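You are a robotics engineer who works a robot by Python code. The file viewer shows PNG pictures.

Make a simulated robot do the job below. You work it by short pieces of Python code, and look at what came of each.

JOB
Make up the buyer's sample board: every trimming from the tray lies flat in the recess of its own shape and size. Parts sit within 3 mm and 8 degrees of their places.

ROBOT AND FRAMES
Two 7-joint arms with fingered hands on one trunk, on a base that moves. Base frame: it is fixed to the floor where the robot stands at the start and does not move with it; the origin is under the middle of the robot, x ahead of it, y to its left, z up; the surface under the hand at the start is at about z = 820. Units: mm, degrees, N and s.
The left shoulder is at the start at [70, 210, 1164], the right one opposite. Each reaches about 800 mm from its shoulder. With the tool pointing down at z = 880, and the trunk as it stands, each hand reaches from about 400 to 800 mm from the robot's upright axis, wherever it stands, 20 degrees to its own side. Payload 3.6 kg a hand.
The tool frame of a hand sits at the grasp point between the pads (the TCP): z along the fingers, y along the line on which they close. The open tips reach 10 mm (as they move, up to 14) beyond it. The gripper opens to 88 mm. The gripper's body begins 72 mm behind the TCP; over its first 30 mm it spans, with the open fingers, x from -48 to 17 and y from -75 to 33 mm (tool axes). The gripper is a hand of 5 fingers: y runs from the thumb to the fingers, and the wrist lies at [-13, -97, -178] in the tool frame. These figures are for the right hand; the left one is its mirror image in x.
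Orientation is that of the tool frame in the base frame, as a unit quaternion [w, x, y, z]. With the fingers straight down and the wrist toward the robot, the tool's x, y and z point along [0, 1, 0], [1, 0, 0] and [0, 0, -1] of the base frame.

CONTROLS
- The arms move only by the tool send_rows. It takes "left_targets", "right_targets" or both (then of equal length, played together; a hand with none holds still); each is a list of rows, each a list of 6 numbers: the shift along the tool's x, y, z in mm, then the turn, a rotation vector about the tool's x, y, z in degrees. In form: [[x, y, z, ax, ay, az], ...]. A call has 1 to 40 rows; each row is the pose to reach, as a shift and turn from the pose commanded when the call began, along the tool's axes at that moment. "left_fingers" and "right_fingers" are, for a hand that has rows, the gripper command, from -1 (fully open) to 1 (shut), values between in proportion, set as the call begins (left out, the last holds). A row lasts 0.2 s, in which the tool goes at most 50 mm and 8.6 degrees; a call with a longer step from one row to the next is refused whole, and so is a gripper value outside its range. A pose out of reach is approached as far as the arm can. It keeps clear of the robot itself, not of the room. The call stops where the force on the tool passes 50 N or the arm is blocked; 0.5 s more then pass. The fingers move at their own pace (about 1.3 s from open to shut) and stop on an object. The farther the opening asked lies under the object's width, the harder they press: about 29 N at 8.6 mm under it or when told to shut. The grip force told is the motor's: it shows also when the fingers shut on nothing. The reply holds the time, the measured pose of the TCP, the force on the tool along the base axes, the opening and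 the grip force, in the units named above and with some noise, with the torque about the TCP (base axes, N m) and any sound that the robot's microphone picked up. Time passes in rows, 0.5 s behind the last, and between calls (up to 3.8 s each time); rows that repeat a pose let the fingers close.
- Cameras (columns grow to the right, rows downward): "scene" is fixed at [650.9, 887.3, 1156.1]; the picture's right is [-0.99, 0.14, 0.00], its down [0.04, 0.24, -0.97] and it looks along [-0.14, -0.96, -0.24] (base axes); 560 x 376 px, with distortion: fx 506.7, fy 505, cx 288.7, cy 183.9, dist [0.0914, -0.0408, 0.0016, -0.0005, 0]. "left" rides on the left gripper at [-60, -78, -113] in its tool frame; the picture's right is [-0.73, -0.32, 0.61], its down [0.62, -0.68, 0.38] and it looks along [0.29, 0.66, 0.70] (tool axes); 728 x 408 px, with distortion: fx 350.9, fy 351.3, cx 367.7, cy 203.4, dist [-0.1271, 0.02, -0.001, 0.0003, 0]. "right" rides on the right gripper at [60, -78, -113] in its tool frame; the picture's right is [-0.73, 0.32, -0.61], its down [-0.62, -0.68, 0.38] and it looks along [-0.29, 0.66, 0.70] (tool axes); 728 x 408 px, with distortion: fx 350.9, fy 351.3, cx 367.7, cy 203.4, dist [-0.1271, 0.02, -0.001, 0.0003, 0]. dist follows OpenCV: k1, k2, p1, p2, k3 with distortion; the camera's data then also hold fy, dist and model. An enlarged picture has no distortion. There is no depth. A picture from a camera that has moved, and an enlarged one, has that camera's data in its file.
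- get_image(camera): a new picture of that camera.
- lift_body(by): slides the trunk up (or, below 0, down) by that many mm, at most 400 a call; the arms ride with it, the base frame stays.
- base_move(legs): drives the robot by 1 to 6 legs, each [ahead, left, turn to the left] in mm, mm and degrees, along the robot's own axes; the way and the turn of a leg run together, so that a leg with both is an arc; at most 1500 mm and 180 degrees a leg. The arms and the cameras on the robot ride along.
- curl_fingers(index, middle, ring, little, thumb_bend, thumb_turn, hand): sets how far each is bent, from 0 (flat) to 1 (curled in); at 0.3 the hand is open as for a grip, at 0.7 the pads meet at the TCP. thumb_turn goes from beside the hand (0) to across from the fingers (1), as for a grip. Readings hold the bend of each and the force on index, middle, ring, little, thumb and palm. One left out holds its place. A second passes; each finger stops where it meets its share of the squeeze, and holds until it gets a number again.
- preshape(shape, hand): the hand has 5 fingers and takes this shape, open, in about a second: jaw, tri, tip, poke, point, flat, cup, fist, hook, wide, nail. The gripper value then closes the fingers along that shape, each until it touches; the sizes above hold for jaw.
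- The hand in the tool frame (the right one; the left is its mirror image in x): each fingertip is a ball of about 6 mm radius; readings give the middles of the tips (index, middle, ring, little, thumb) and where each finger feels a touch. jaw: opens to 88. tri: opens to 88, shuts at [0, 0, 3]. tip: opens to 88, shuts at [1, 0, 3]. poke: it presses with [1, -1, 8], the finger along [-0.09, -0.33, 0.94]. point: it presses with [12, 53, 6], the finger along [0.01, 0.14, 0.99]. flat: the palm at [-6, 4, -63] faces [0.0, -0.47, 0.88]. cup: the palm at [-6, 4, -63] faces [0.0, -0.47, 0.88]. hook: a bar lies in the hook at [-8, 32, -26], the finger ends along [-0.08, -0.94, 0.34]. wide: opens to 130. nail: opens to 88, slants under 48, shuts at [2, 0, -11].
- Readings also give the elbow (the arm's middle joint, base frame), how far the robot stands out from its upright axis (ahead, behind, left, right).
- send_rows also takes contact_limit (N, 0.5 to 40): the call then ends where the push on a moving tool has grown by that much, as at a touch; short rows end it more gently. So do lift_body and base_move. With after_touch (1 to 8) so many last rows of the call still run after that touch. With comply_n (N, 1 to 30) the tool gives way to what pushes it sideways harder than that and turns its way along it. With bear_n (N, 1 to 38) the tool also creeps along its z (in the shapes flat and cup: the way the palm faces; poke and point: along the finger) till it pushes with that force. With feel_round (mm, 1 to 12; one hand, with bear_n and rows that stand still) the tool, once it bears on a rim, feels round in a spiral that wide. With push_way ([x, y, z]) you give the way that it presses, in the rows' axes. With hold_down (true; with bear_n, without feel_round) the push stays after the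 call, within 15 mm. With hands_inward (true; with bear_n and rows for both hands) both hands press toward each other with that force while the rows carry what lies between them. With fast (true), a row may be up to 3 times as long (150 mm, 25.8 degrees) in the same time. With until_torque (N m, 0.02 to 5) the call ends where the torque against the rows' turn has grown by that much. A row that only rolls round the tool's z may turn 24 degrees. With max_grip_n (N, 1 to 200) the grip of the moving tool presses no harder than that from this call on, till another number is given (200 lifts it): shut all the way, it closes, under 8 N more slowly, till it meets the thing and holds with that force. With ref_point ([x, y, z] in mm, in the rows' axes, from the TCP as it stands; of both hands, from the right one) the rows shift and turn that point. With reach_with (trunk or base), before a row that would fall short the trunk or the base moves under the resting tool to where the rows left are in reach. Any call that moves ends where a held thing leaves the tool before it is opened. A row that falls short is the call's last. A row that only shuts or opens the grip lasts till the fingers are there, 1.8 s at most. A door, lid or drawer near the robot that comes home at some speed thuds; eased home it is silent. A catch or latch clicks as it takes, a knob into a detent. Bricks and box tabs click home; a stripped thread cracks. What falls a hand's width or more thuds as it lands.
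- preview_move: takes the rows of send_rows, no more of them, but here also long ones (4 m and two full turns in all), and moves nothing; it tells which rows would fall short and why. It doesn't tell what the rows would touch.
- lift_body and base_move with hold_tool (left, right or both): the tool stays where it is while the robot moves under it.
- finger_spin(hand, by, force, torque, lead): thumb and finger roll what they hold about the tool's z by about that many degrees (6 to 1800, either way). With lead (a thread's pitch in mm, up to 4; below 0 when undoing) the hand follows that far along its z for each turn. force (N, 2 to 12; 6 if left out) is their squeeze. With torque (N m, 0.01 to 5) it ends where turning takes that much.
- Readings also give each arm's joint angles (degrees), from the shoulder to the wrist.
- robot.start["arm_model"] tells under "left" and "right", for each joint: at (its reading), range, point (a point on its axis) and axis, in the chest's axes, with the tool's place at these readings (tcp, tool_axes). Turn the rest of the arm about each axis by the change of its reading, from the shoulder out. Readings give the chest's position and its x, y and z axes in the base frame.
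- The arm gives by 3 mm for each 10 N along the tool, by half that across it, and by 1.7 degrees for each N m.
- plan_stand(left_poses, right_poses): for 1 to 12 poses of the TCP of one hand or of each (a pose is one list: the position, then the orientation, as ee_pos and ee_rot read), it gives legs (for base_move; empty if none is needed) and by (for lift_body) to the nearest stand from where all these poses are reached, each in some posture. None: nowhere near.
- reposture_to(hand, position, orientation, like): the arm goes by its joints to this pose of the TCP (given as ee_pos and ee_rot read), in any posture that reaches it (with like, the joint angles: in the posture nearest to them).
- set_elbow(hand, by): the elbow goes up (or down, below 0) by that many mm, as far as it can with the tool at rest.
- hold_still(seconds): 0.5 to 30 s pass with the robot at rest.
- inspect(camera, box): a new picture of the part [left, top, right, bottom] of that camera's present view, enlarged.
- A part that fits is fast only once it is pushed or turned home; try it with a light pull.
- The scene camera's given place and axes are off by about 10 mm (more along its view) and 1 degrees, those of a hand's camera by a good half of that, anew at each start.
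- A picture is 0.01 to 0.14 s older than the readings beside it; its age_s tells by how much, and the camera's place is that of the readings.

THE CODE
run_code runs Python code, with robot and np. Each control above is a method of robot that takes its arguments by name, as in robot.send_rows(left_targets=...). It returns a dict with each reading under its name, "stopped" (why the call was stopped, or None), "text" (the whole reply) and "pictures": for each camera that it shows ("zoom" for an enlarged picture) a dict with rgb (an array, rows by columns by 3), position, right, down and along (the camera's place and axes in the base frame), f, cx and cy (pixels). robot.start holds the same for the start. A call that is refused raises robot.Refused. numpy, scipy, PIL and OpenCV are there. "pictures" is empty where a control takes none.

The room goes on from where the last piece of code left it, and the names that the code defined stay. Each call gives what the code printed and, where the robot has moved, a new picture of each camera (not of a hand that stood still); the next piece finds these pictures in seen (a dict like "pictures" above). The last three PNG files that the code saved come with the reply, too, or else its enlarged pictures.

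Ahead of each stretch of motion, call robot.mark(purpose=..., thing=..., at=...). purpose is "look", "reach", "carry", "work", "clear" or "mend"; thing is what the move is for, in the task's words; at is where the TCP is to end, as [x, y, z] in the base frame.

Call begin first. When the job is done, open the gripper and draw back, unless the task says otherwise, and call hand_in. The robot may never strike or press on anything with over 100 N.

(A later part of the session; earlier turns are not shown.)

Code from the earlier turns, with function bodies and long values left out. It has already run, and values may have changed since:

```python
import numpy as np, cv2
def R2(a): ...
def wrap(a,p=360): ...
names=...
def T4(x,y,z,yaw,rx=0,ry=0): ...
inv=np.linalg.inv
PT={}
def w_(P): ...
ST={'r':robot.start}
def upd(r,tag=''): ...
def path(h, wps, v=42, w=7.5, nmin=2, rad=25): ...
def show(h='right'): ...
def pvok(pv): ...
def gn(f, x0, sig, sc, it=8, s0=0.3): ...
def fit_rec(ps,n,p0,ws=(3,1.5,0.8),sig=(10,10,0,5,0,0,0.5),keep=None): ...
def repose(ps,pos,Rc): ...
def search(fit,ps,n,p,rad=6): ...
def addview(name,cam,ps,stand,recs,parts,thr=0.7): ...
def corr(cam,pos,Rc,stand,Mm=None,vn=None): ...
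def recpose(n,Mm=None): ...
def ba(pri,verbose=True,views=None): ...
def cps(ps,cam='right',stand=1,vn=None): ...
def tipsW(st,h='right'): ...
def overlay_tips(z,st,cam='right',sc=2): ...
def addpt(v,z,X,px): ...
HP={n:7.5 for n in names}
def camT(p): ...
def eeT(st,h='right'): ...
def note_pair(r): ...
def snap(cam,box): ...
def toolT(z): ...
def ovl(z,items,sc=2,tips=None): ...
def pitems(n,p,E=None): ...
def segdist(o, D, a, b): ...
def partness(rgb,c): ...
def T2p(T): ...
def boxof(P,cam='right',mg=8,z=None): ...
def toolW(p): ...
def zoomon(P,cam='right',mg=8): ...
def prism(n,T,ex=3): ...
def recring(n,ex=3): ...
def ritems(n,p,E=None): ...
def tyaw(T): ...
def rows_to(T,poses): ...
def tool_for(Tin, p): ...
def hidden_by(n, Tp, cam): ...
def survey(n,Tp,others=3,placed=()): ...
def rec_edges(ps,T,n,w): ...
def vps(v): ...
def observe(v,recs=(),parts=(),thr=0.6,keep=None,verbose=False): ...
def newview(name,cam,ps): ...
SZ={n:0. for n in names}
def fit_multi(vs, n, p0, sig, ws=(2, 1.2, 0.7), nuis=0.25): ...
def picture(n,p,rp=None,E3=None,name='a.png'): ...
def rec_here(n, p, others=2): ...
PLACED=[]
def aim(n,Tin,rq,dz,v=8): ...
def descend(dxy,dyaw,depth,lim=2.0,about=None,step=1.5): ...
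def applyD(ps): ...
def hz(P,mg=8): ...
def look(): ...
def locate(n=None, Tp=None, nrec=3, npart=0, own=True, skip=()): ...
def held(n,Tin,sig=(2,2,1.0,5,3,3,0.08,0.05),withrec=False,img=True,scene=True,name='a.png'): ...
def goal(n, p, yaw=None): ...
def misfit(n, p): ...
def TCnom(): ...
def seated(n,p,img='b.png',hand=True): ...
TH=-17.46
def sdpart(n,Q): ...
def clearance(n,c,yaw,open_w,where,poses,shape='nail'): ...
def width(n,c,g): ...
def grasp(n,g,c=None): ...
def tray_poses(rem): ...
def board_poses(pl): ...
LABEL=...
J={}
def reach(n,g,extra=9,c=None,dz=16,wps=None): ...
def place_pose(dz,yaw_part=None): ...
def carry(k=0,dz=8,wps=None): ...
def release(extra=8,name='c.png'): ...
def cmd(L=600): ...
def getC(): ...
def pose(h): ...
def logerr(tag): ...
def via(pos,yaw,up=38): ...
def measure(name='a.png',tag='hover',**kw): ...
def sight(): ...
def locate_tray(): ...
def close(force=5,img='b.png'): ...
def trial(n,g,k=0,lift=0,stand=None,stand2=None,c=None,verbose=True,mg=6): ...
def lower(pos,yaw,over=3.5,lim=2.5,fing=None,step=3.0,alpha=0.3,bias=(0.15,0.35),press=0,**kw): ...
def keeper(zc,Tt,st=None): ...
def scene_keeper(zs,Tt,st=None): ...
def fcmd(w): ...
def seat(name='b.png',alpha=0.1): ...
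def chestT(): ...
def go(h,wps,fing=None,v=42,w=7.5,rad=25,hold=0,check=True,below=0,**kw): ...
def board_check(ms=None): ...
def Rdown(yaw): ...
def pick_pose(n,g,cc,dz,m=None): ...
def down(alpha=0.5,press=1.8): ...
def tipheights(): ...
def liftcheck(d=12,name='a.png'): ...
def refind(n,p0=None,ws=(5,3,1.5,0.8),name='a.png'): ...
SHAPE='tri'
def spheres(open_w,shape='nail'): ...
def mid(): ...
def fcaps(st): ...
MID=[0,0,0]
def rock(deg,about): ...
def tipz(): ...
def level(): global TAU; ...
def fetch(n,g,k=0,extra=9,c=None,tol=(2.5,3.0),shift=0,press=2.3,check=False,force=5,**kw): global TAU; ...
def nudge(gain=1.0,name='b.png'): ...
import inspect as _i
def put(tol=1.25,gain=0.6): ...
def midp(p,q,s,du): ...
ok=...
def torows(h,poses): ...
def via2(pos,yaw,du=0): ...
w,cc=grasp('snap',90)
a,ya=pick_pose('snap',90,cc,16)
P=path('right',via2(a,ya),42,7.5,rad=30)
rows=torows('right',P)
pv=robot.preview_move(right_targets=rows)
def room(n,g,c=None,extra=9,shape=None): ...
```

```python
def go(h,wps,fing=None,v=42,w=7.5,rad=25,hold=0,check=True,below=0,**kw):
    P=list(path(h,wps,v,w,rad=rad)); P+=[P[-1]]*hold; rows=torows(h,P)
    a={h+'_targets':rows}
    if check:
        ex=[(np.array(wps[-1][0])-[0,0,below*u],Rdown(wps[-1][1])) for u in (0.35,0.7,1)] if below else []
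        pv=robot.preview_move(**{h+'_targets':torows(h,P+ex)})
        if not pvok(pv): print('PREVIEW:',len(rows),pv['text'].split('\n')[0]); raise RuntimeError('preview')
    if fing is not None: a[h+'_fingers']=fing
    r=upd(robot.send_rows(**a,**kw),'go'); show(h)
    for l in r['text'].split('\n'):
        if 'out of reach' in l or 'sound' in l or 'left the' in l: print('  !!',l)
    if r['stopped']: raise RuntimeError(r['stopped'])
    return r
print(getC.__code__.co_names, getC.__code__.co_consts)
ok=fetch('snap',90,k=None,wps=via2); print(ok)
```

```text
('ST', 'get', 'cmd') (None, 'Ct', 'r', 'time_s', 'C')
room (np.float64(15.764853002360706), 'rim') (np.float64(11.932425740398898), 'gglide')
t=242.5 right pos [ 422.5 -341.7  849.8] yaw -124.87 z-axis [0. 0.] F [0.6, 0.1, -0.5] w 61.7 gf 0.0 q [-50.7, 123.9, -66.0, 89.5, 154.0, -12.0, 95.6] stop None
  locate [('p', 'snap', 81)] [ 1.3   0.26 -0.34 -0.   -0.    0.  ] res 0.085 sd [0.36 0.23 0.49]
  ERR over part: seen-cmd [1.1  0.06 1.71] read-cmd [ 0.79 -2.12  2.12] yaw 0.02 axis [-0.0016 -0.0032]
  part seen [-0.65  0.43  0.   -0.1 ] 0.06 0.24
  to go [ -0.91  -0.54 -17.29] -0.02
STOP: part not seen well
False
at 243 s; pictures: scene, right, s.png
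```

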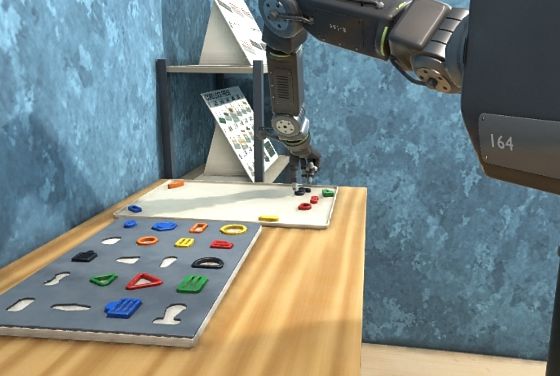

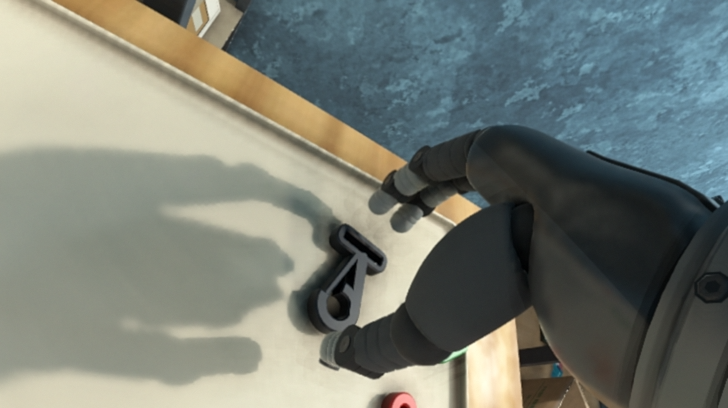

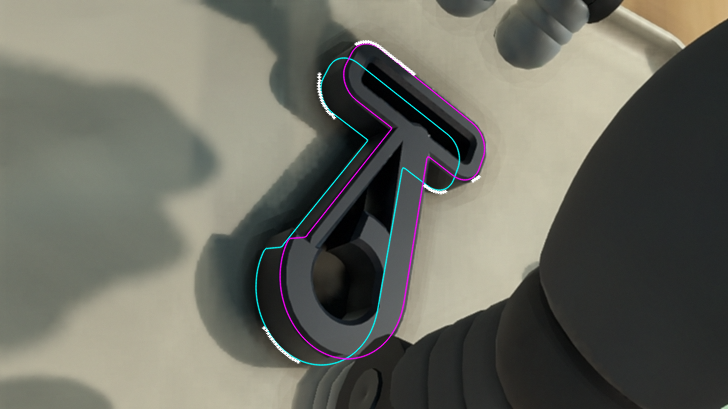

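```python
trial('snap',90)
print(ST['r']['right_elbow'],ST['r']['right_joint angles'])
print([ (j['range']) for j in robot.start['arm_model']['right']['joints']] if 'joints' in robot.start['arm_model']['right'] else robot.start['arm_model']['right'])
```

```text
snap 90 0 pick -107 place 90 lift 0   True 
[493.1, -63.3, 1249.5] [-50.7, 123.9, -66.0, 89.5, 154.0, -12.0, 95.6]
{'at': [28.27, 134.35, -39.62, 135.66, 99.68, -26.99, 26.17], 'range': [[-66.0, 170.0], [-23.0, 147.0], [-147.0, 147.0], [2.0, 144.0], [-164.0, 164.0], [-81.0, 81.0], [-172.0, 172.0]], 'point': [[68.0, -140.9, 0.4], [68.0, -208.9, 0.5], [37.4, -274.6, 57.2], [-7.9, -441.0, 188.5], [84.4, -446.2, 156.9], [255.2, -406.8, 64.9], [288.5, -406.8, 21.1]], 'axis': [[0.0, -1.0, 0.0012], [-0.8799, -0.0006, -0.4752], [-0.3321, -0.7144, 0.6159], [0.2994, 0.5394, 0.787], [0.8627, 0.1994, -0.4648], [0.3514, -0.8972, 0.2675], [0.6037, -0.0012, -0.7972]], 'slides': [False, False, False, False, False, False, False], 'tcp': [352.6, -394.4, -112.7], 'tool_axes': [[0.0001, 1.0, -0.0014], [1.0, -0.0001, 0.0024], [0.0024, -0.0014, -1.0]]}
at 243 s; pictures: scene
```

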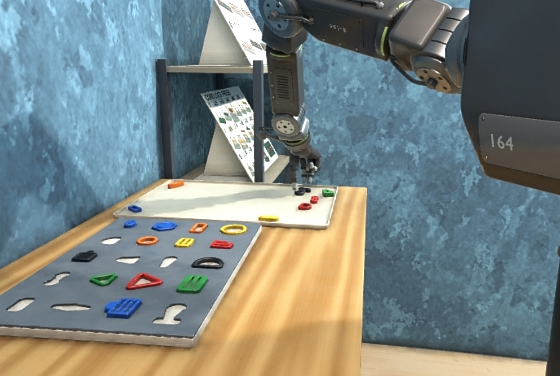

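```python
def grip(press=2.3,force=5,tol=(2.5,3.0)):
    gp=down(press=press); d=gp-mid()
    if abs(d[0])>tol[0] or abs(d[1])>tol[1] or abs(gp[2]-tipz())>2: print('STOP: off',d); return False
    level()
    p=close(force)
    if abs(ST['r']['right_grip_width']+4.8-J['w'])>4 or np.hypot(*p[4:6])>5: print('STOP: grasp'); return False
    return True
print(grip()); show()
```

```text
lower t=245.6 stop=None/12 asked [ -0.77  -1.01 -15.58] F [0.0, 0.2, 4.0] ff [0.1, 4.3, 0.0, 0.1, 0.2, 0.0] w 61.8 tips [[8.7, 36.2, 2.8], [0.4, -37.0, 2.6]]
  locate [('p', 'snap', 79)] [-0.06 -0.78  0.69 -0.    0.    0.01] res 0.148 sd [0.4  0.23 0.46]
  ERR down: seen-cmd [0.08 0.34 5.06] read-cmd [-0.51  0.08  3.63] yaw 0.24 axis [-0.0057 -0.0071]
  grasp point in tool [ 0.57 -0.7  10.82] tips mid [ 0.4 -0.5  2.5] tip heights [8.4 7.9]
  rock t=246.3 F [0.1, -1.9, 8.5] ff [0.0, 2.2, 0.0, 0.0, 6.4, 0.0] [None, [-10.1, 36.5, 9.9], None, None, [3.0, -40.5, 9.0]]
  locate [('p', 'snap', 57)] [ 0.31 -0.3   0.03  0.   -0.    0.  ] res 0.105 sd [0.45 0.26 0.49]
  close t=247.5 w 49.4 gf 5.2 ff [0.8, 0.6, 0.0, 0.0, 5.2, 0.0] tips [[6.9, 27.5, 3.0], [-0.1, -35.4, 2.5]] touch [[7.0, 22.0, 2.9], [-9.1, 21.7, 2.8], None, None, [1.3, -38.1, 8.1]]
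  held snap moved [ 1.66 -0.18 -0.49  2.56  0.03  0.69] tilt [0.  0.7] [(0.23, 0.09), (0.08, 0.38)] sd [0.21 0.22 0.2  0.33] in tool [ 0.32 -0.69 10.5 ]
True
t=247.5 right pos [ 422.  -343.2  831.7] yaw -124.86 z-axis [-0.0101 -0.0146] F [0.6, 1.0, 3.3] w 49.4 gf 5.2 q [-50.5, 121.2, -63.1, 88.4, 134.8, -12.6, 113.7] stop None
at 248 s; pictures: scene, right, b.png
```

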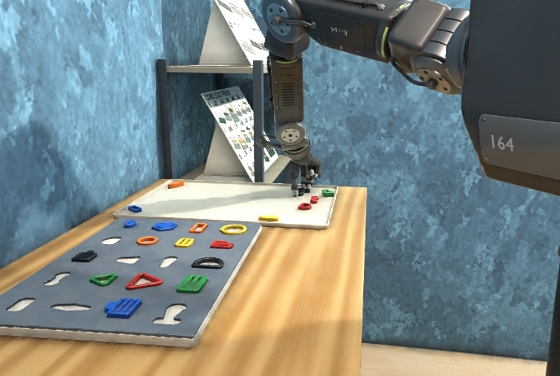

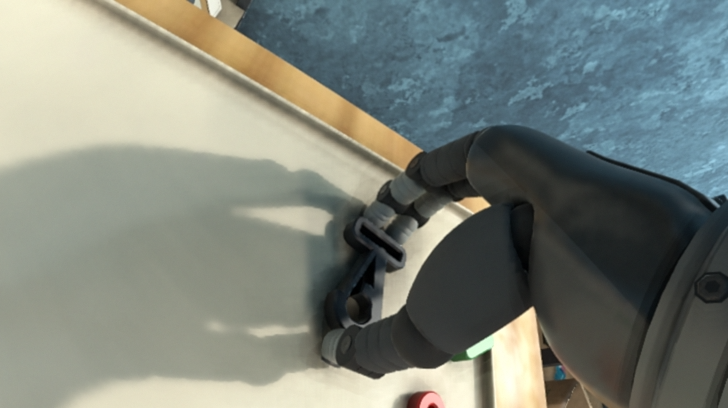

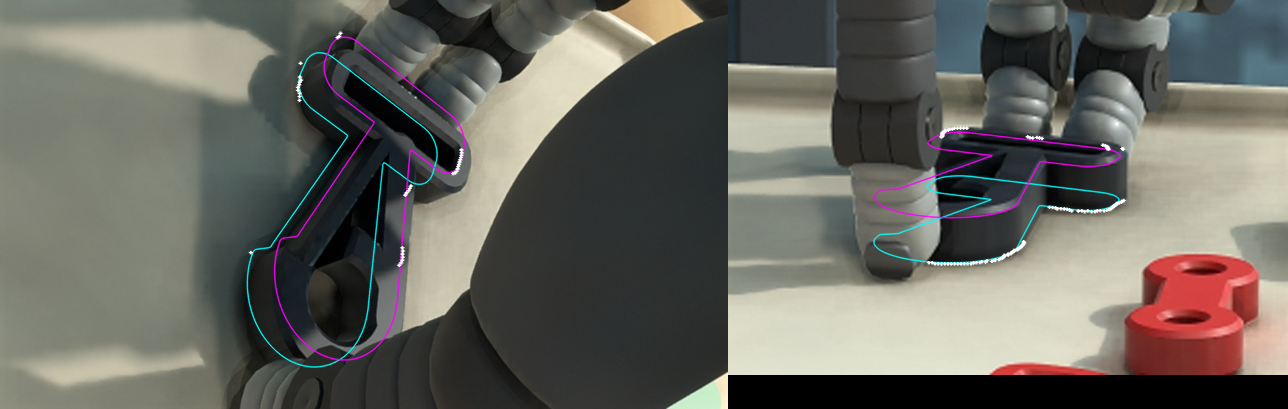

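```python
robot.mark(purpose='carry',thing=LABEL['snap'],at=[float(x) for x in recpose('snap')[:3]+[0,0,10]])
r=upd(robot.send_rows(right_targets=[[0,0,-1.0,0,0,0],[0,0,-1.2,0,0,0]]),'ease')
print(r['right_ee_pos'],r['right_contact_force'],r['right_finger forces'],r['right_grip_width'],np.array(r['right_fingertips'])[[0,1,4]].tolist(),r['right_touch'])
Tt=look(); Tt=locate(None,None,nrec=1,npart=3,skip=('snap',)) if False else Tt
z=robot.inspect(camera='scene',box=[285,175,330,205])
```

```text
[422.1, -342.7, 833.6] [0.7, 0.5, 0.9] [2.7, 3.3, 0.0, 0.0, 5.8, 0.0] 47.1 [[8.2, 26.0, 3.2], [-7.0, 27.3, 3.7], [0.0, -34.6, 2.4]] [[7.2, 22.2, 3.6], [-8.4, 24.2, 5.0], None, None, [0.0, -31.2, 2.9]]
at 248 s; pictures: scene, 1314_zoom.png
```

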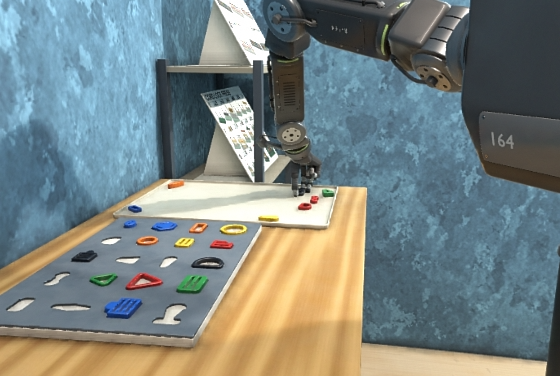

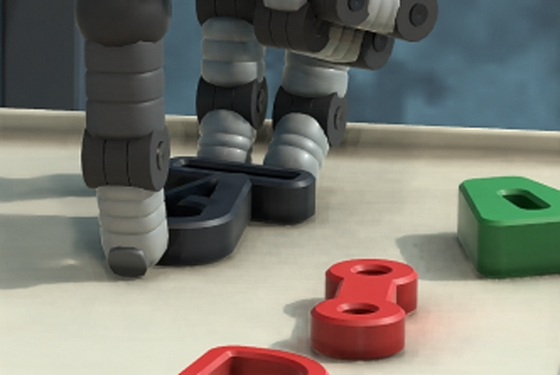

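```python
J['Tin'][1,3]=-3.9; print(J['Tin'].round(2))
p=liftcheck()
```

```text
[[-1.    0.04 -0.01  0.32]
 [ 0.04  1.    0.01 -3.9 ]
 [ 0.01  0.01 -1.   10.5 ]
 [ 0.    0.    0.    1.  ]]
  lift t=249.3 stop None w 47.1 ff [2.6, 2.4, 0.0, 0.0, 5.0, 0.0] tips [[8.2, 26.0, 3.2], [-0.1, -33.9, 1.8]] touch [[6.9, 22.2, 2.7], [-6.9, 24.3, 3.8], None, None, [0.0, -30.6, 2.6]]
  held moved [-1.4  -0.14  0.34 -0.11 -0.16  1.68] tilt [-0.   2.3] [(0.03, 0.23), (0.12, 0.31)] sd [0.32 0.14 0.41 0.24 0.26 0.36]
at 249 s; pictures: scene, right, a.png
```

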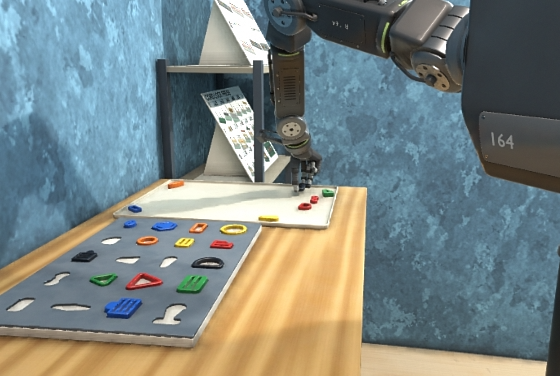

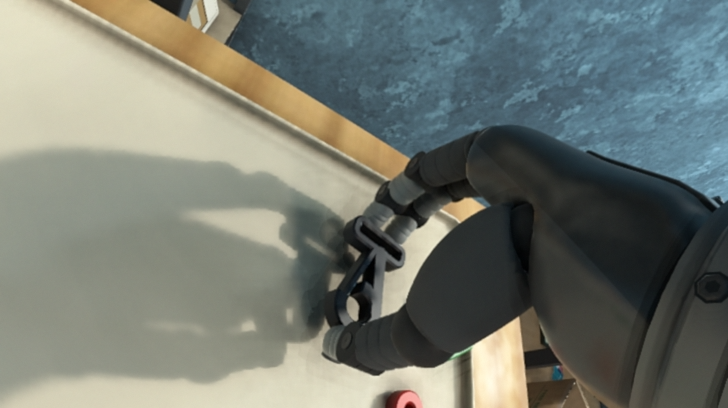

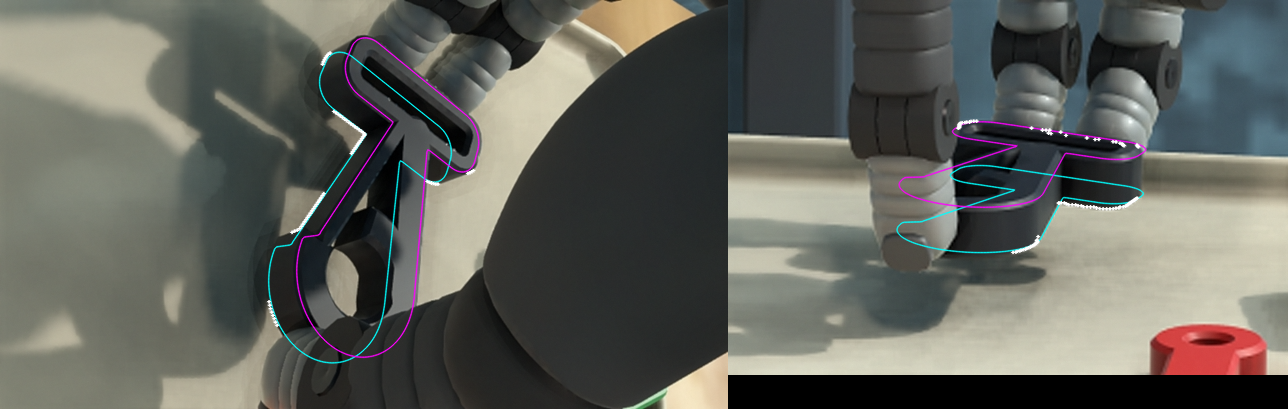

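```python
carry(0,wps=via2); print('  tips',tipheights(),ST['r'].get('right_touch'))
```

```text
t=257.9 right pos [706.4 261.9 856.4] yaw 70.29 z-axis [0.0058 0.0154] F [0.3, 0.5, 0.4] w 47.0 gf 4.8 q [30.7, 56.4, -37.6, 105.8, 75.7, -60.0, -22.6] stop None
  locate [('r', 'snap', 98)] [-0.71 -1.62  0.    0.01 -0.   -0.  ] res 0.044 sd [0.33 0.28 0.56]
  ERR hover: seen-cmd [0.02 0.44 0.38] read-cmd [-0.66  1.05 -1.06] yaw -0.02 axis [0.0044 0.013 ]
  held snap moved [ 0.07 -0.26  0.37  0.51  0.31 -0.41] tilt [0.1 1.7] [(0.06, 0.44), (0.06, 0.33)] sd [0.14 0.12 0.19 0.17] in tool [-0.91 -3.2   9.79]
  part-rec [-0.03 -0.48  8.61] 0.47 worst 0.56
  tips [[-7.9, 29.5, 6.7], [-2.5, -30.7, 7.6]] [[6.9, 21.5, 2.8], [-6.2, 22.5, 3.7], None, None, [-0.3, -29.8, 3.0]]
at 258 s; pictures: scene, right, a.png
```

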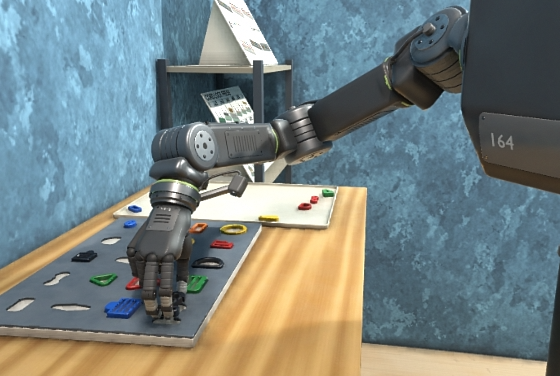

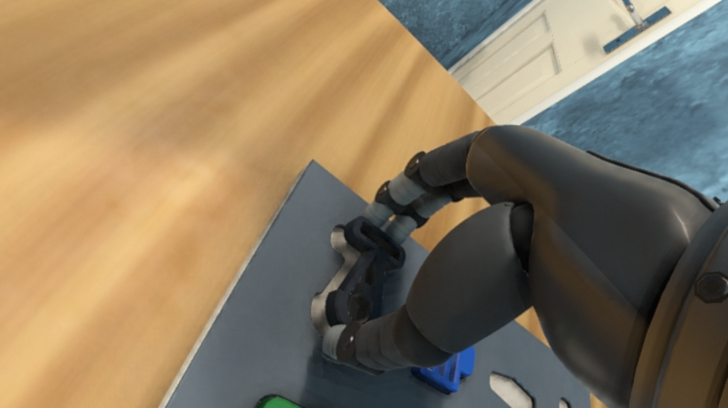

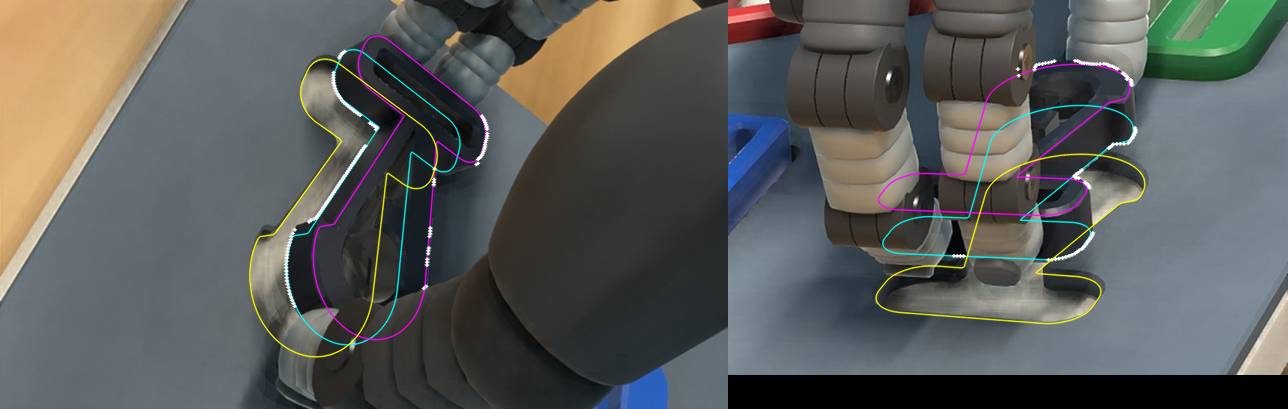

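```python
put()
```

```text
lower t=260.0 stop=stopped in row 8 (/8 asked [-0.09  0.29 -8.22] F [-0.6, -0.2, -0.5] ff [2.5, 2.4, 0.1, 0.0, 4.9, 0.1] w 47.0 tips [[8.2, 26.0, 3.2], [-0.1, -33.9, 1.8]]
  locate [('r', 'snap', 80)] [-0.12 -0.7  -0.18 -0.01 -0.    0.01] res 0.025 sd [0.39 0.32 0.62]
  ERR seat: seen-cmd [-0.02 -1.21  2.52] read-cmd [-0.51 -0.85  1.32] yaw -0.12 axis [0.0032 0.0118]
  held snap moved [ 0.57  0.34 -0.64  0.12  0.23 -0.39] tilt [0.2 1.4] [(0.02, 0.5), (0.06, 0.3)] sd [0.14 0.11 0.19 0.18] in tool [-1.33 -2.69 10.44]
  part-rec [ 0.3  -1.1   1.12] 0.02 worst 1.14
  open t=261.3 w 60.6 F [0.9, 0.1, -0.1] []
  locate [('r', 'snap', 6)] [-0.21 -0.2  -0.27 -0.    0.    0.  ] res 0.142 sd [0.84 0.52 0.9 ]
  SEATED? snap part-rec [-1.69 -0.42 -3.3 ] -1.02 tilt [ 1.3 -8.1] [(0.16, 0.11), (0.17, 0.1)] sd [0.16 0.18 0.15 0.53 0.44 0.91]
  -> CHECK 13
at 261 s; pictures: scene, right, b.png, c.png
```

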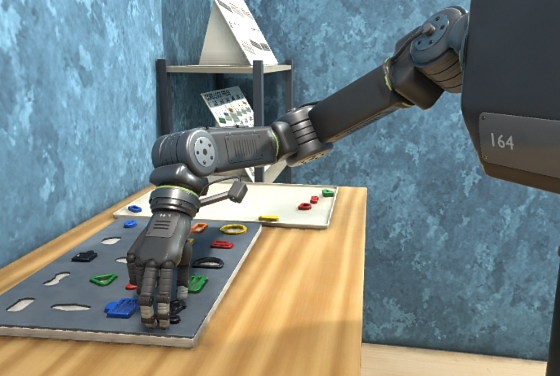

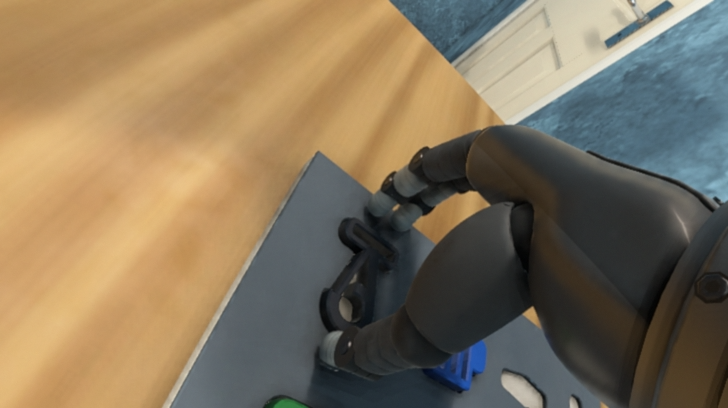

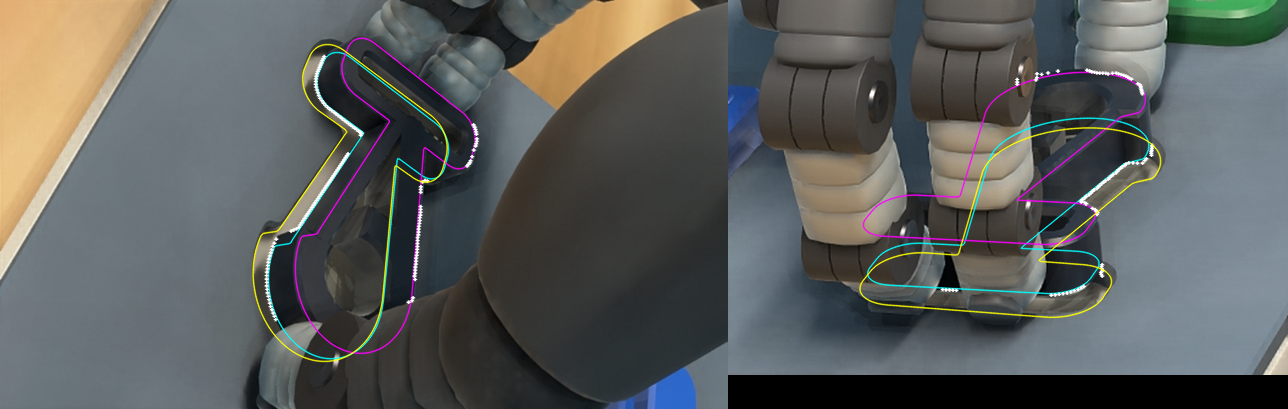

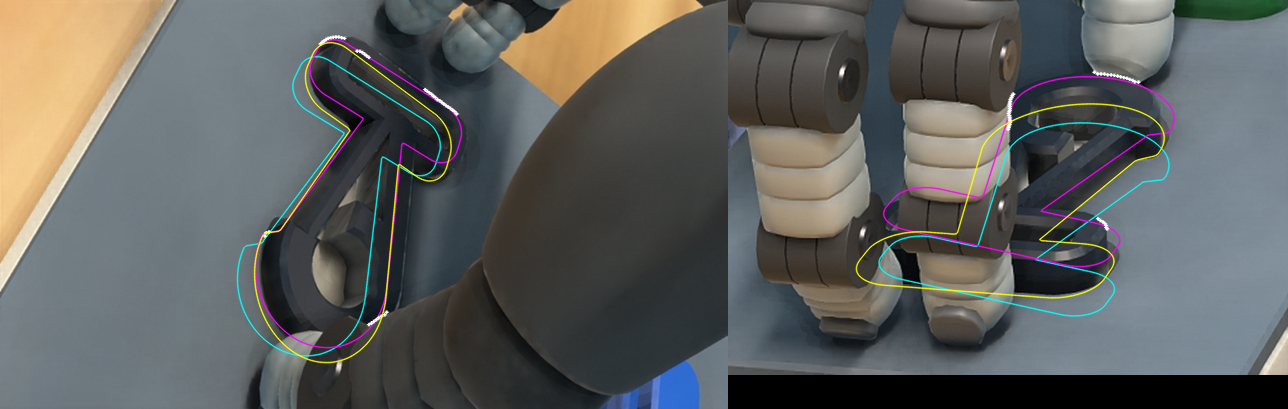

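```python
from PIL import Image
import cv2
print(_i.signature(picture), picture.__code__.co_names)
zc=ST['zc']; zs=ST['zs']
print(type(zc),len(zc),type(zc[0]), zc[0].keys() if isinstance(zc[0],dict) else dir(zc[0]))
```

```text
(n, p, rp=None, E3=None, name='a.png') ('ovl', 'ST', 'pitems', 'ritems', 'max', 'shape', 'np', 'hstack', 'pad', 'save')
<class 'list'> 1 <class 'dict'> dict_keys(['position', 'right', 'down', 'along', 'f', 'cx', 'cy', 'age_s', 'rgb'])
at 261 s; pictures: none, as the robot has not moved
```

```python
def bright(a,g=0.55): return (255*(a/255.)**g).astype(np.uint8)
def showb(n,p,name='a.png',g=0.55,raw='r.png'):
    zc0,zs0,Es=ST['zc'],ST['zs'],ST.get('Es')
    ST['zc']=[dict(c,rgb=bright(c['rgb'],g)) for c in zc0]; ST['zs']=[dict(c,rgb=bright(c['rgb'],g)) for c in zs0]
    a,b=ST['zc'][0]['rgb'],ST['zs'][0]['rgb']; H=max(a.shape[0],b.shape[0])
    if raw: Image.fromarray(np.hstack([np.pad(x,((0,H-x.shape[0]),(0,0),(0,0))) for x in (a,b)])).save(raw)
    try: picture(n,p,recpose(n),name=name)
    finally: ST['zc'],ST['zs']=zc0,zs0
rp=recpose('snap'); q=np.r_[rp[:2]+[0.2,-0.6],rp[2]-3.1,rp[3],0,0,SZ['snap'],HP['snap']]
showb('snap',q)
```

```text
at 261 s; pictures: r.png, a.png
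```

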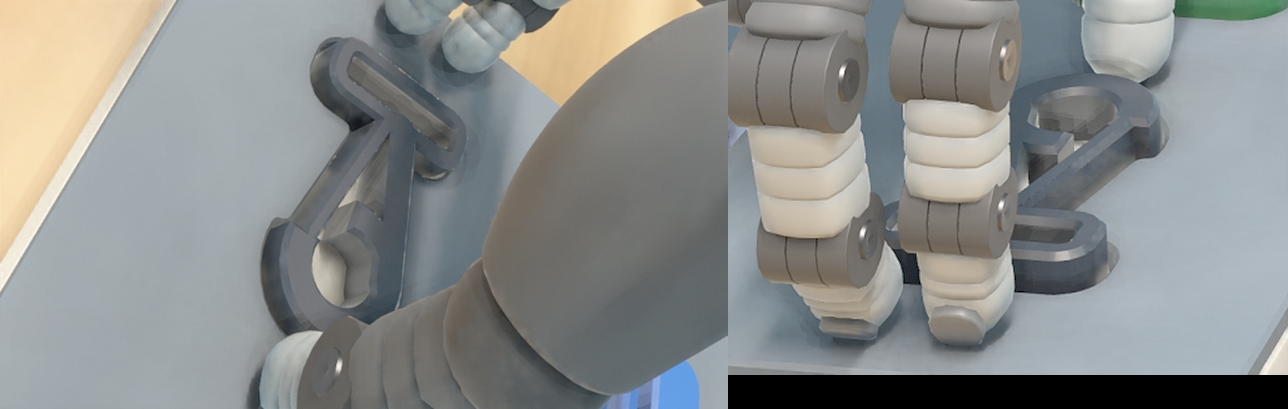

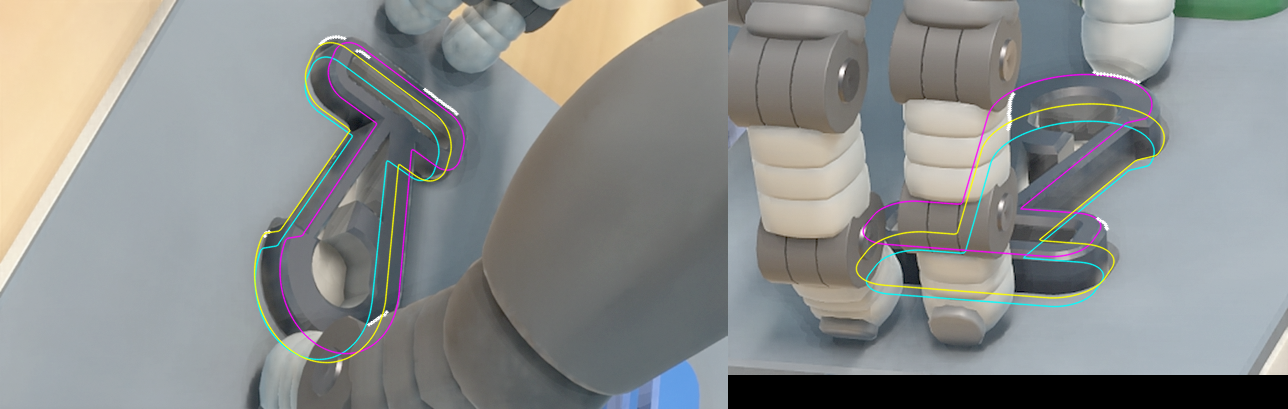

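```python
PLACED.append('snap')
S0=SHAPE; SHAPE='tip'; MID0=MID; MID=[0.3,0,0]
opts={'dumb':[(0,None),(180,None)],'pull':[(0,(0,-11)),(180,(0,-11))],'trap':[(0,None),(180,None),(90,None),(270,None)],'redD':[(270,(-4,0)),(90,(-4,0)),(0,None),(180,None)],'bloop':[(0,None),(180,None),(90,None),(270,None)],'toggle':[(90,None),(270,None)]}
for n,L in opts.items():
    for g,c in L:
        ks=(0,180) if n in ('dumb','bloop','toggle') else (0,)
        print('--',n,g,grasp(n,g,c),room(n,g,c))
        for k in ks:
            ok=trial(n,g,k,c=c,verbose=False); w,cc=grasp(n,g,c); print('     k',k,'pick',round(wrap(PT[n][3]+g-TH)),'place',round(wrap(g+k)),ok)
SHAPE=S0; MID=MID0
```

```text
-- dumb 0 (np.float64(10.099999999998744), array([-0.,  0.])) ((np.float64(21.196299161042877), 'rim'), (np.float64(29.534371988277243), 'gtri'))
     k 0 pick 0 place 0 True
     k 180 pick 0 place -180 False
-- dumb 180 (np.float64(10.099999999998744), array([ 0., -0.])) ((np.float64(21.233276506804486), 'rim'), (np.float64(29.554452174077753), 'gtri'))
     k 0 pick 180 place -180 False
     k 180 pick 180 place 0 False
-- pull 0 (np.float64(18.999999999998238), array([ -0., -11.])) ((np.float64(3.856437000012008), 'rim'), (np.float64(21.18196929869858), 'blackD'))
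     k 0 pick -87 place 0 True
-- pull 180 (np.float64(18.999999999998238), array([  0., -11.])) ((np.float64(4.001532096967223), 'rim'), (np.float64(21.829647296213203), 'blackD'))
     k 0 pick 93 place -180 False
-- trap 0 (np.float64(33.099999999997436), array([-0.,  0.])) ((np.float64(1.9844580815648918), 'rim'), (np.float64(19.729114463195025), 'klock'))
     k 0 pick -65 place 0 True
-- trap 180 (np.float64(33.099999999997436), array([ 0., -0.])) ((np.float64(0.20040791749012143), 'rim'), (np.float64(19.706958430308532), 'klock'))
     k 0 pick 115 place -180 False
-- trap 90 (np.float64(22.09999999999806), array([-1.5, -0. ])) ((np.float64(-6.3), 'rim'), (np.float64(34.43646713799375), 'oring'))
     k 0 pick 25 place 90 True
-- trap 270 (np.float64(22.09999999999806), array([-1.5,  0. ])) ((np.float64(-6.015113290449476), 'rim'), (np.float64(34.40458923475818), 'oring'))
     k 0 pick -155 place -90 False
-- redD 270 (np.float64(34.09999999999738), array([-4.,  0.])) ((np.float64(6.92006109019035), 'dumb'), (np.float64(26.950106113910664), 'klock'))
     k 0 pick 77 place -90 False
-- redD 90 (np.float64(34.09999999999738), array([-4., -0.])) ((np.float64(7.615678204751838), 'dumb'), (np.float64(27.12761592751118), 'klock'))
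     k 0 pick -103 place 90 False
-- redD 0 (np.float64(26.599999999997806), array([-0.,  0.])) ((np.float64(26.52861556749547), 'rim'), (np.float64(21.18783137744822), 'oring'))
     k 0 pick 167 place 0 False
-- redD 180 (np.float64(26.599999999997806), array([ 0., -0.])) ((np.float64(26.91200596081874), 'rim'), (np.float64(21.186126288081145), 'oring'))
     k 0 pick -13 place -180 False
-- bloop 0 (np.float64(18.09999999999829), array([-0.,  0.])) ((np.float64(7.005126512652206), 'rim'), (np.float64(75.04460798208706), 'gtri'))
     k 0 pick 52 place 0 False
     k 180 pick 52 place -180 False
-- bloop 180 (np.float64(18.09999999999829), array([ 0., -0.])) ((np.float64(5.397422084938322), 'rim'), (np.float64(73.34107337708878), 'gtri'))
     k 0 pick -128 place -180 False
     k 180 pick -128 place 0 False
-- bloop 90 (np.float64(34.09999999999738), array([-0., -0.])) ((np.float64(-3.677966847009226), 'rim'), (np.float64(63.217890070784634), 'gtri'))
     k 0 pick 142 place 90 False
     k 180 pick 142 place -90 False
-- bloop 270 (np.float64(34.09999999999738), array([0., 0.])) ((np.float64(-4.856463035013618), 'rim'), (np.float64(64.70150514214767), 'gtri'))
     k 0 pick -38 place -90 False
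     k 180 pick -38 place 90 False
-- toggle 90 (np.float64(15.999999999998408), array([-0., -0.])) ((np.float64(10.858995525829645), 'rim'), (np.float64(37.225030874516655), 'gtri'))
     k 0 pick 150 place 90 False
     k 180 pick 150 place -90 False
-- toggle 270 (np.float64(15.999999999998408), array([0., 0.])) ((np.float64(9.97050478114809), 'rim'), (np.float64(37.58472864432955), 'gtri'))
     k 0 pick -30 place -90 False
     k 180 pick -30 place 90 False
at 261 s; pictures: scene
```

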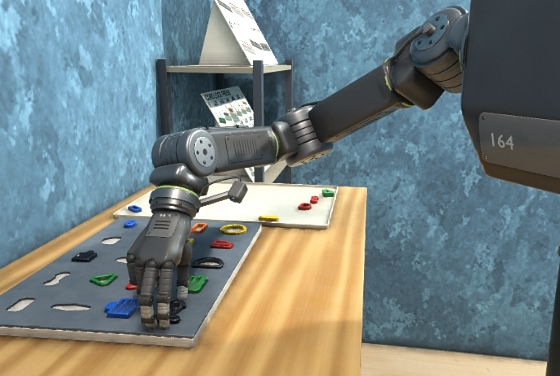

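```python
def change(n,g,shape,c=None,z=878):
    global SHAPE,MID
    w,cc=grasp(n,g,c); pos,yaw=pick_pose(n,g,cc,16)
    robot.mark(purpose='reach',thing=LABEL[n]+' on the tray',at=[float(x) for x in pos.round(0)])
    W=via2(pos,yaw)[:-1]; W[-1]=(np.r_[pos[:2],z],yaw)
    go('right',W,rad=30,below=z-828)
    upd(robot.preshape(shape=shape,hand='right')); SHAPE=shape; MID={'tip':[0.3,0,0],'tri':[0,0,0]}[shape]
direct=lambda pos,yaw:[(pos,yaw)]
change('dumb',0,'tip')
TAU=0.0; reach('dumb',0,9,None,wps=direct); print(J['seen'])
```

```text
t=265.8 right pos [ 406.1 -265.3  878.3] yaw -17.72 z-axis [ 0.0167 -0.0055] F [0.5, 0.2, 0.4] w 60.1 gf 0.1 q [42.0, 134.7, -119.4, 102.8, 57.0, 21.7, 48.2] stop None
room (np.float64(21.193813627302475), 'rim') (np.float64(29.531955342071896), 'gtri')
t=267.6 right pos [ 406.3 -265.9  849.9] yaw -17.63 z-axis [-0.0003 -0.0001] F [-0.1, 1.0, 0.6] w 78.2 gf 0.0 q [46.9, 131.6, -122.7, 100.6, 58.1, 19.6, 45.6] stop None
  locate [('p', 'dumb', 217), ('p', 'redD', 202)] [ 0.44 -0.26 -1.17 -0.02  0.03  0.04] res 0.034 sd [0.12 0.11 0.19]
  ERR over part: seen-cmd [-0.17  2.12  1.  ] read-cmd [-1.78  0.47  2.  ] yaw -0.00 axis [0.0007 0.0021]
  part seen [ 0.11 -0.04  0.   -0.  ] 0.04 0.96
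  to go [  0.21  -2.11 -16.7 ] -0.04
(array([ 406.39998321, -265.57480498,  824.        ,  -17.6694213 ,    0.        ,    0.        ,    0.36254024]), np.float64(0.03575330791879505), np.float64(0.9601769911504425))
at 268 s; pictures: scene, right, s.png
```

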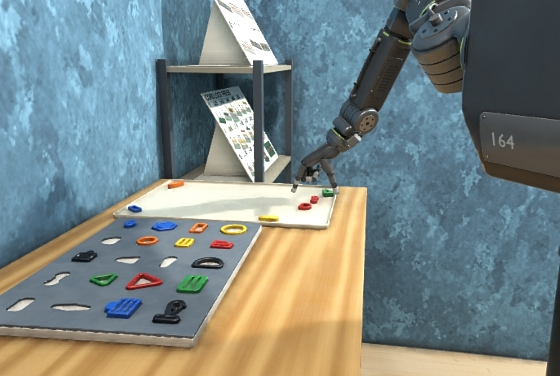

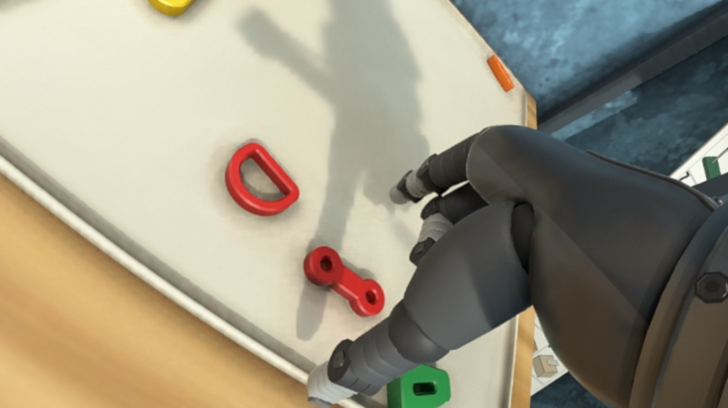

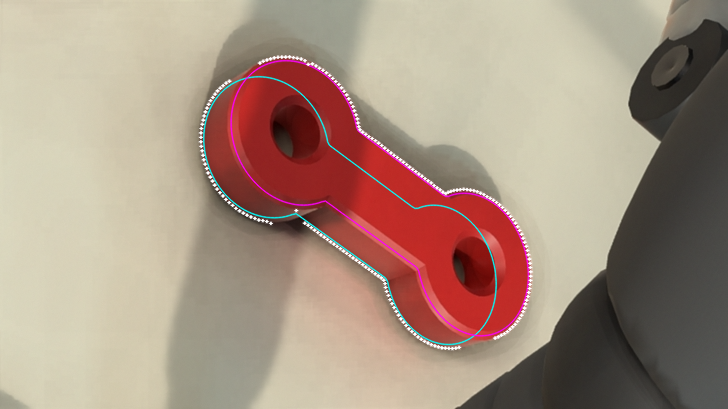

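```python
print(grip()); show()
```

```text
lower t=272.9 stop=None/12 asked [ -0.28  -1.55 -15.7 ] F [0.8, 1.4, 4.1] ff [1.0, 0.1, 0.0, 0.1, 3.7, 0.0] w 21.8 tips [[-0.7, 15.7, 2.7], [-0.6, -17.4, 2.4]]
  locate [('p', 'dumb', 146), ('p', 'redD', 202)] [ 0.04  1.43 -0.83 -0.02  0.03  0.04] res 0.034 sd [0.17 0.1  0.24]
  ERR down: seen-cmd [0.8  1.31 2.21] read-cmd [-0.82  0.18  2.66] yaw 0.09 axis [-0.0012  0.0018]
  grasp point in tool [ 0.32 -0.21  9.85] tips mid [-0.6 -0.8  2.6] tip heights [7.1 7.5]
  close t=274.1 w 9.3 gf 5.2 ff [3.0, 0.1, 0.1, 0.1, 7.2, 0.0] tips [[1.7, 9.1, 3.2], [0.2, -11.9, 2.4]] touch [[0.9, 5.3, 3.1], None, None, None, [1.9, -10.9, 6.4]]
  held dumb moved [-0.59  0.74  1.07 -0.26 -0.17  0.04] tilt [-0.2  0. ] [(0.05, 0.47), (0.07, 0.63)] sd [0.13 0.15 0.21 0.31] in tool [ 1.2  -0.64  9.35]
STOP: grasp
False
t=274.1 right pos [ 405.3 -268.6  833.4] yaw -17.65 z-axis [ 0.0003 -0.    ] F [-1.1, 0.9, 4.6] w 9.3 gf 5.2 q [50.5, 129.5, -125.8, 98.1, 58.8, 19.3, 44.0] stop None
at 274 s; pictures: scene, right, b.png
```

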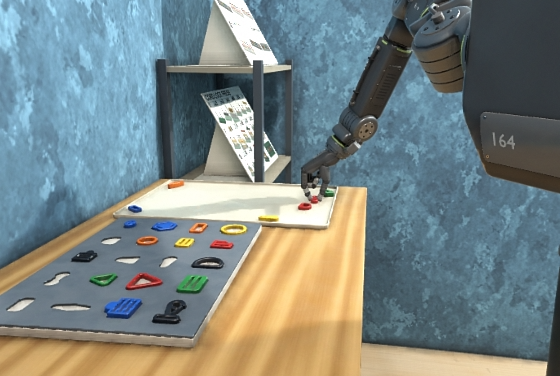

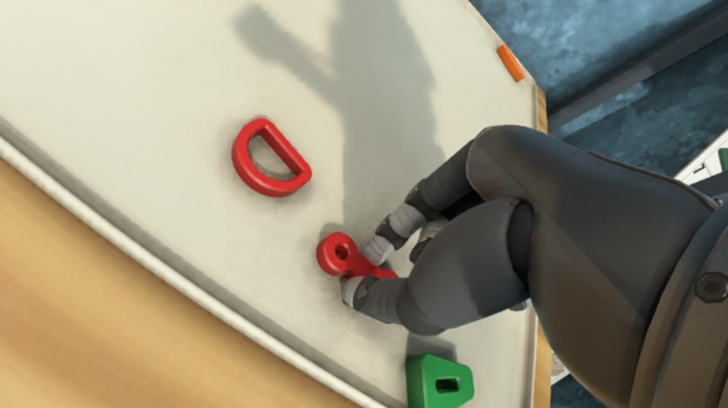

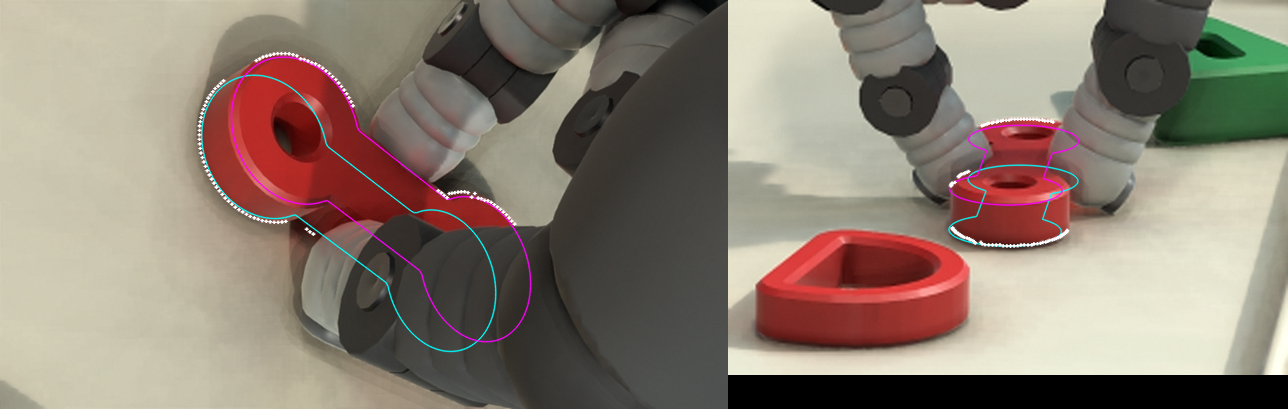

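```python
def liftcheck(d=12,name='a.png',ease=1.2):
    n=J['n']; robot.mark(purpose='carry',thing=LABEL[n],at=[float(x) for x in (recpose(n)[:3]+[0,0,10]).round(0)])
    r=upd(robot.send_rows(right_targets=[[0,0,-z,0,0,0] for z in ([ease*0.8,ease,ease+0.4] if ease else [])+[d*0.45,d]]),'lift')
    print(f"  lift t={r['time_s']} stop {r['stopped']} w {r['right_grip_width']} ff {r['right_finger forces']} tips {np.array(r['right_fingertips'])[[0,4]].tolist()} touch {r.get('right_touch')}")
    Tt=look(); ST['D']=np.eye(4)
    B=prism(n,Tt@J['Tin']); zc=hz(B); zs=cps([zoomon(B,'scene',6)],'scene'); Tp=Tt@J['Tin']
    p,st,Es,sd=fit_multi([(zc,keeper(zc[0],Tt),1),(zs,scene_keeper(zs[0],Tt),1)],n,np.r_[T2p(Tp),SZ[n],HP[n]],(2,2,0.5,5,5,5,.05,.05),ws=(3,2,1,0.7),nuis=2.0)
    print('  held moved',(p[:6]-T2p(Tp)).round(2),'tilt',p[4:6].round(1),st,'sd',sd[:6].round(2)); ST['zc']=zc; ST['zs']=zs; ST['Es']=Es; picture(n,p,name=name)
    J['Tin']=inv(Tt)@T4(*p[:6]); return p
p=liftcheck()
```

```text
lift t=275.6 stop None w 9.7 ff [4.2, 0.0, 0.0, 0.1, 4.3, 0.1] tips [[1.7, 9.1, 3.2], [-0.1, -10.5, 2.0]] touch [[0.4, 5.3, 3.5], None, None, None, [0.1, -6.6, 2.5]]
  held moved [ 0.36 -0.52 -0.05  2.4  -0.39  0.86] tilt [-0.4  0.9] [(0.05, 0.46), (0.08, 0.66)] sd [0.22 0.23 0.4  0.28 0.18 0.78]
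at 276 s; pictures: scene, right, a.png
```

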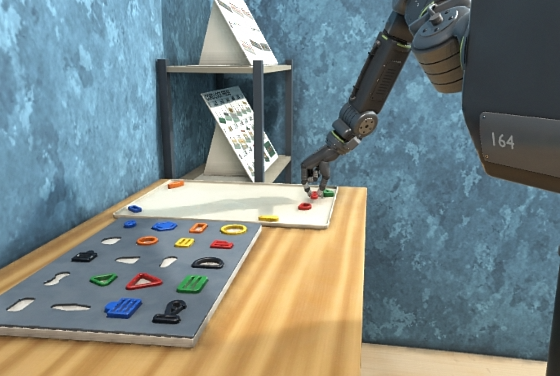

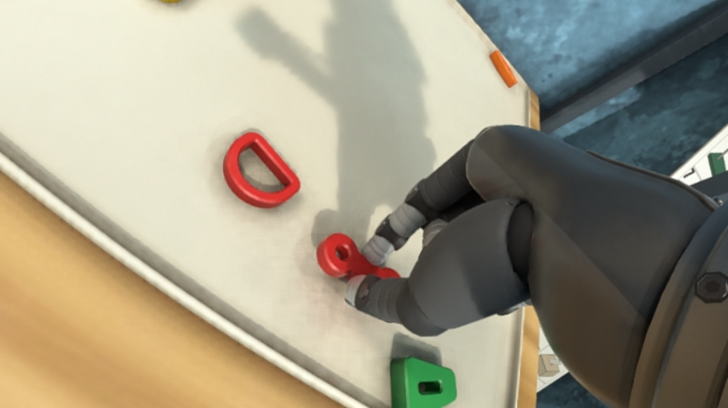

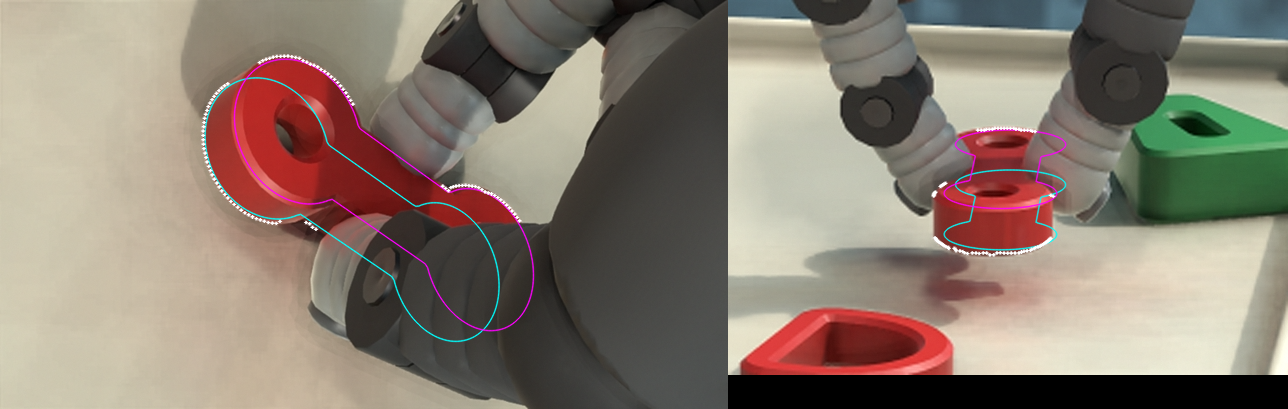

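```python
carry(0,wps=via2); print('  tips',tipheights(),ST['r'].get('right_touch'))
```

```text
t=280.3 right pos [876.3 121.5 855.1] yaw -19.56 z-axis [-0.0007  0.0003] F [0.1, -0.2, 1.3] w 9.7 gf 5.1 q [78.3, 56.1, -96.7, 78.2, 49.0, -58.0, 75.8] stop None
  locate [('r', 'bloop', 180), ('r', 'toggle', 198), ('r', 'dumb', 75)] [-0.24  0.57 -0.81 -0.03  0.02 -0.01] res 0.02 sd [0.08 0.05 0.16]
  ERR hover: seen-cmd [ 1.34 -0.43  2.46] read-cmd [ 1.32 -1.11  1.37] yaw 0.26 axis [-0.0031 -0.0012]
  held dumb moved [ 0.18 -0.23 -0.5   0.49 -0.06 -0.51] tilt [-0.8  0.4] [(0.07, 0.48), (0.05, 0.59)] sd [0.17 0.2  0.3  0.34] in tool [0.65 0.09 9.9 ]
  part-rec [ 1.38 -0.79  9.38] 0.73 worst 1.76
  tips [[9.0, 0.6, 6.8], [-10.7, -0.4, 7.8]] [[1.3, 5.6, 2.2], None, None, None, [-0.3, -5.6, 2.4]]
at 280 s; pictures: scene, right, a.png
```

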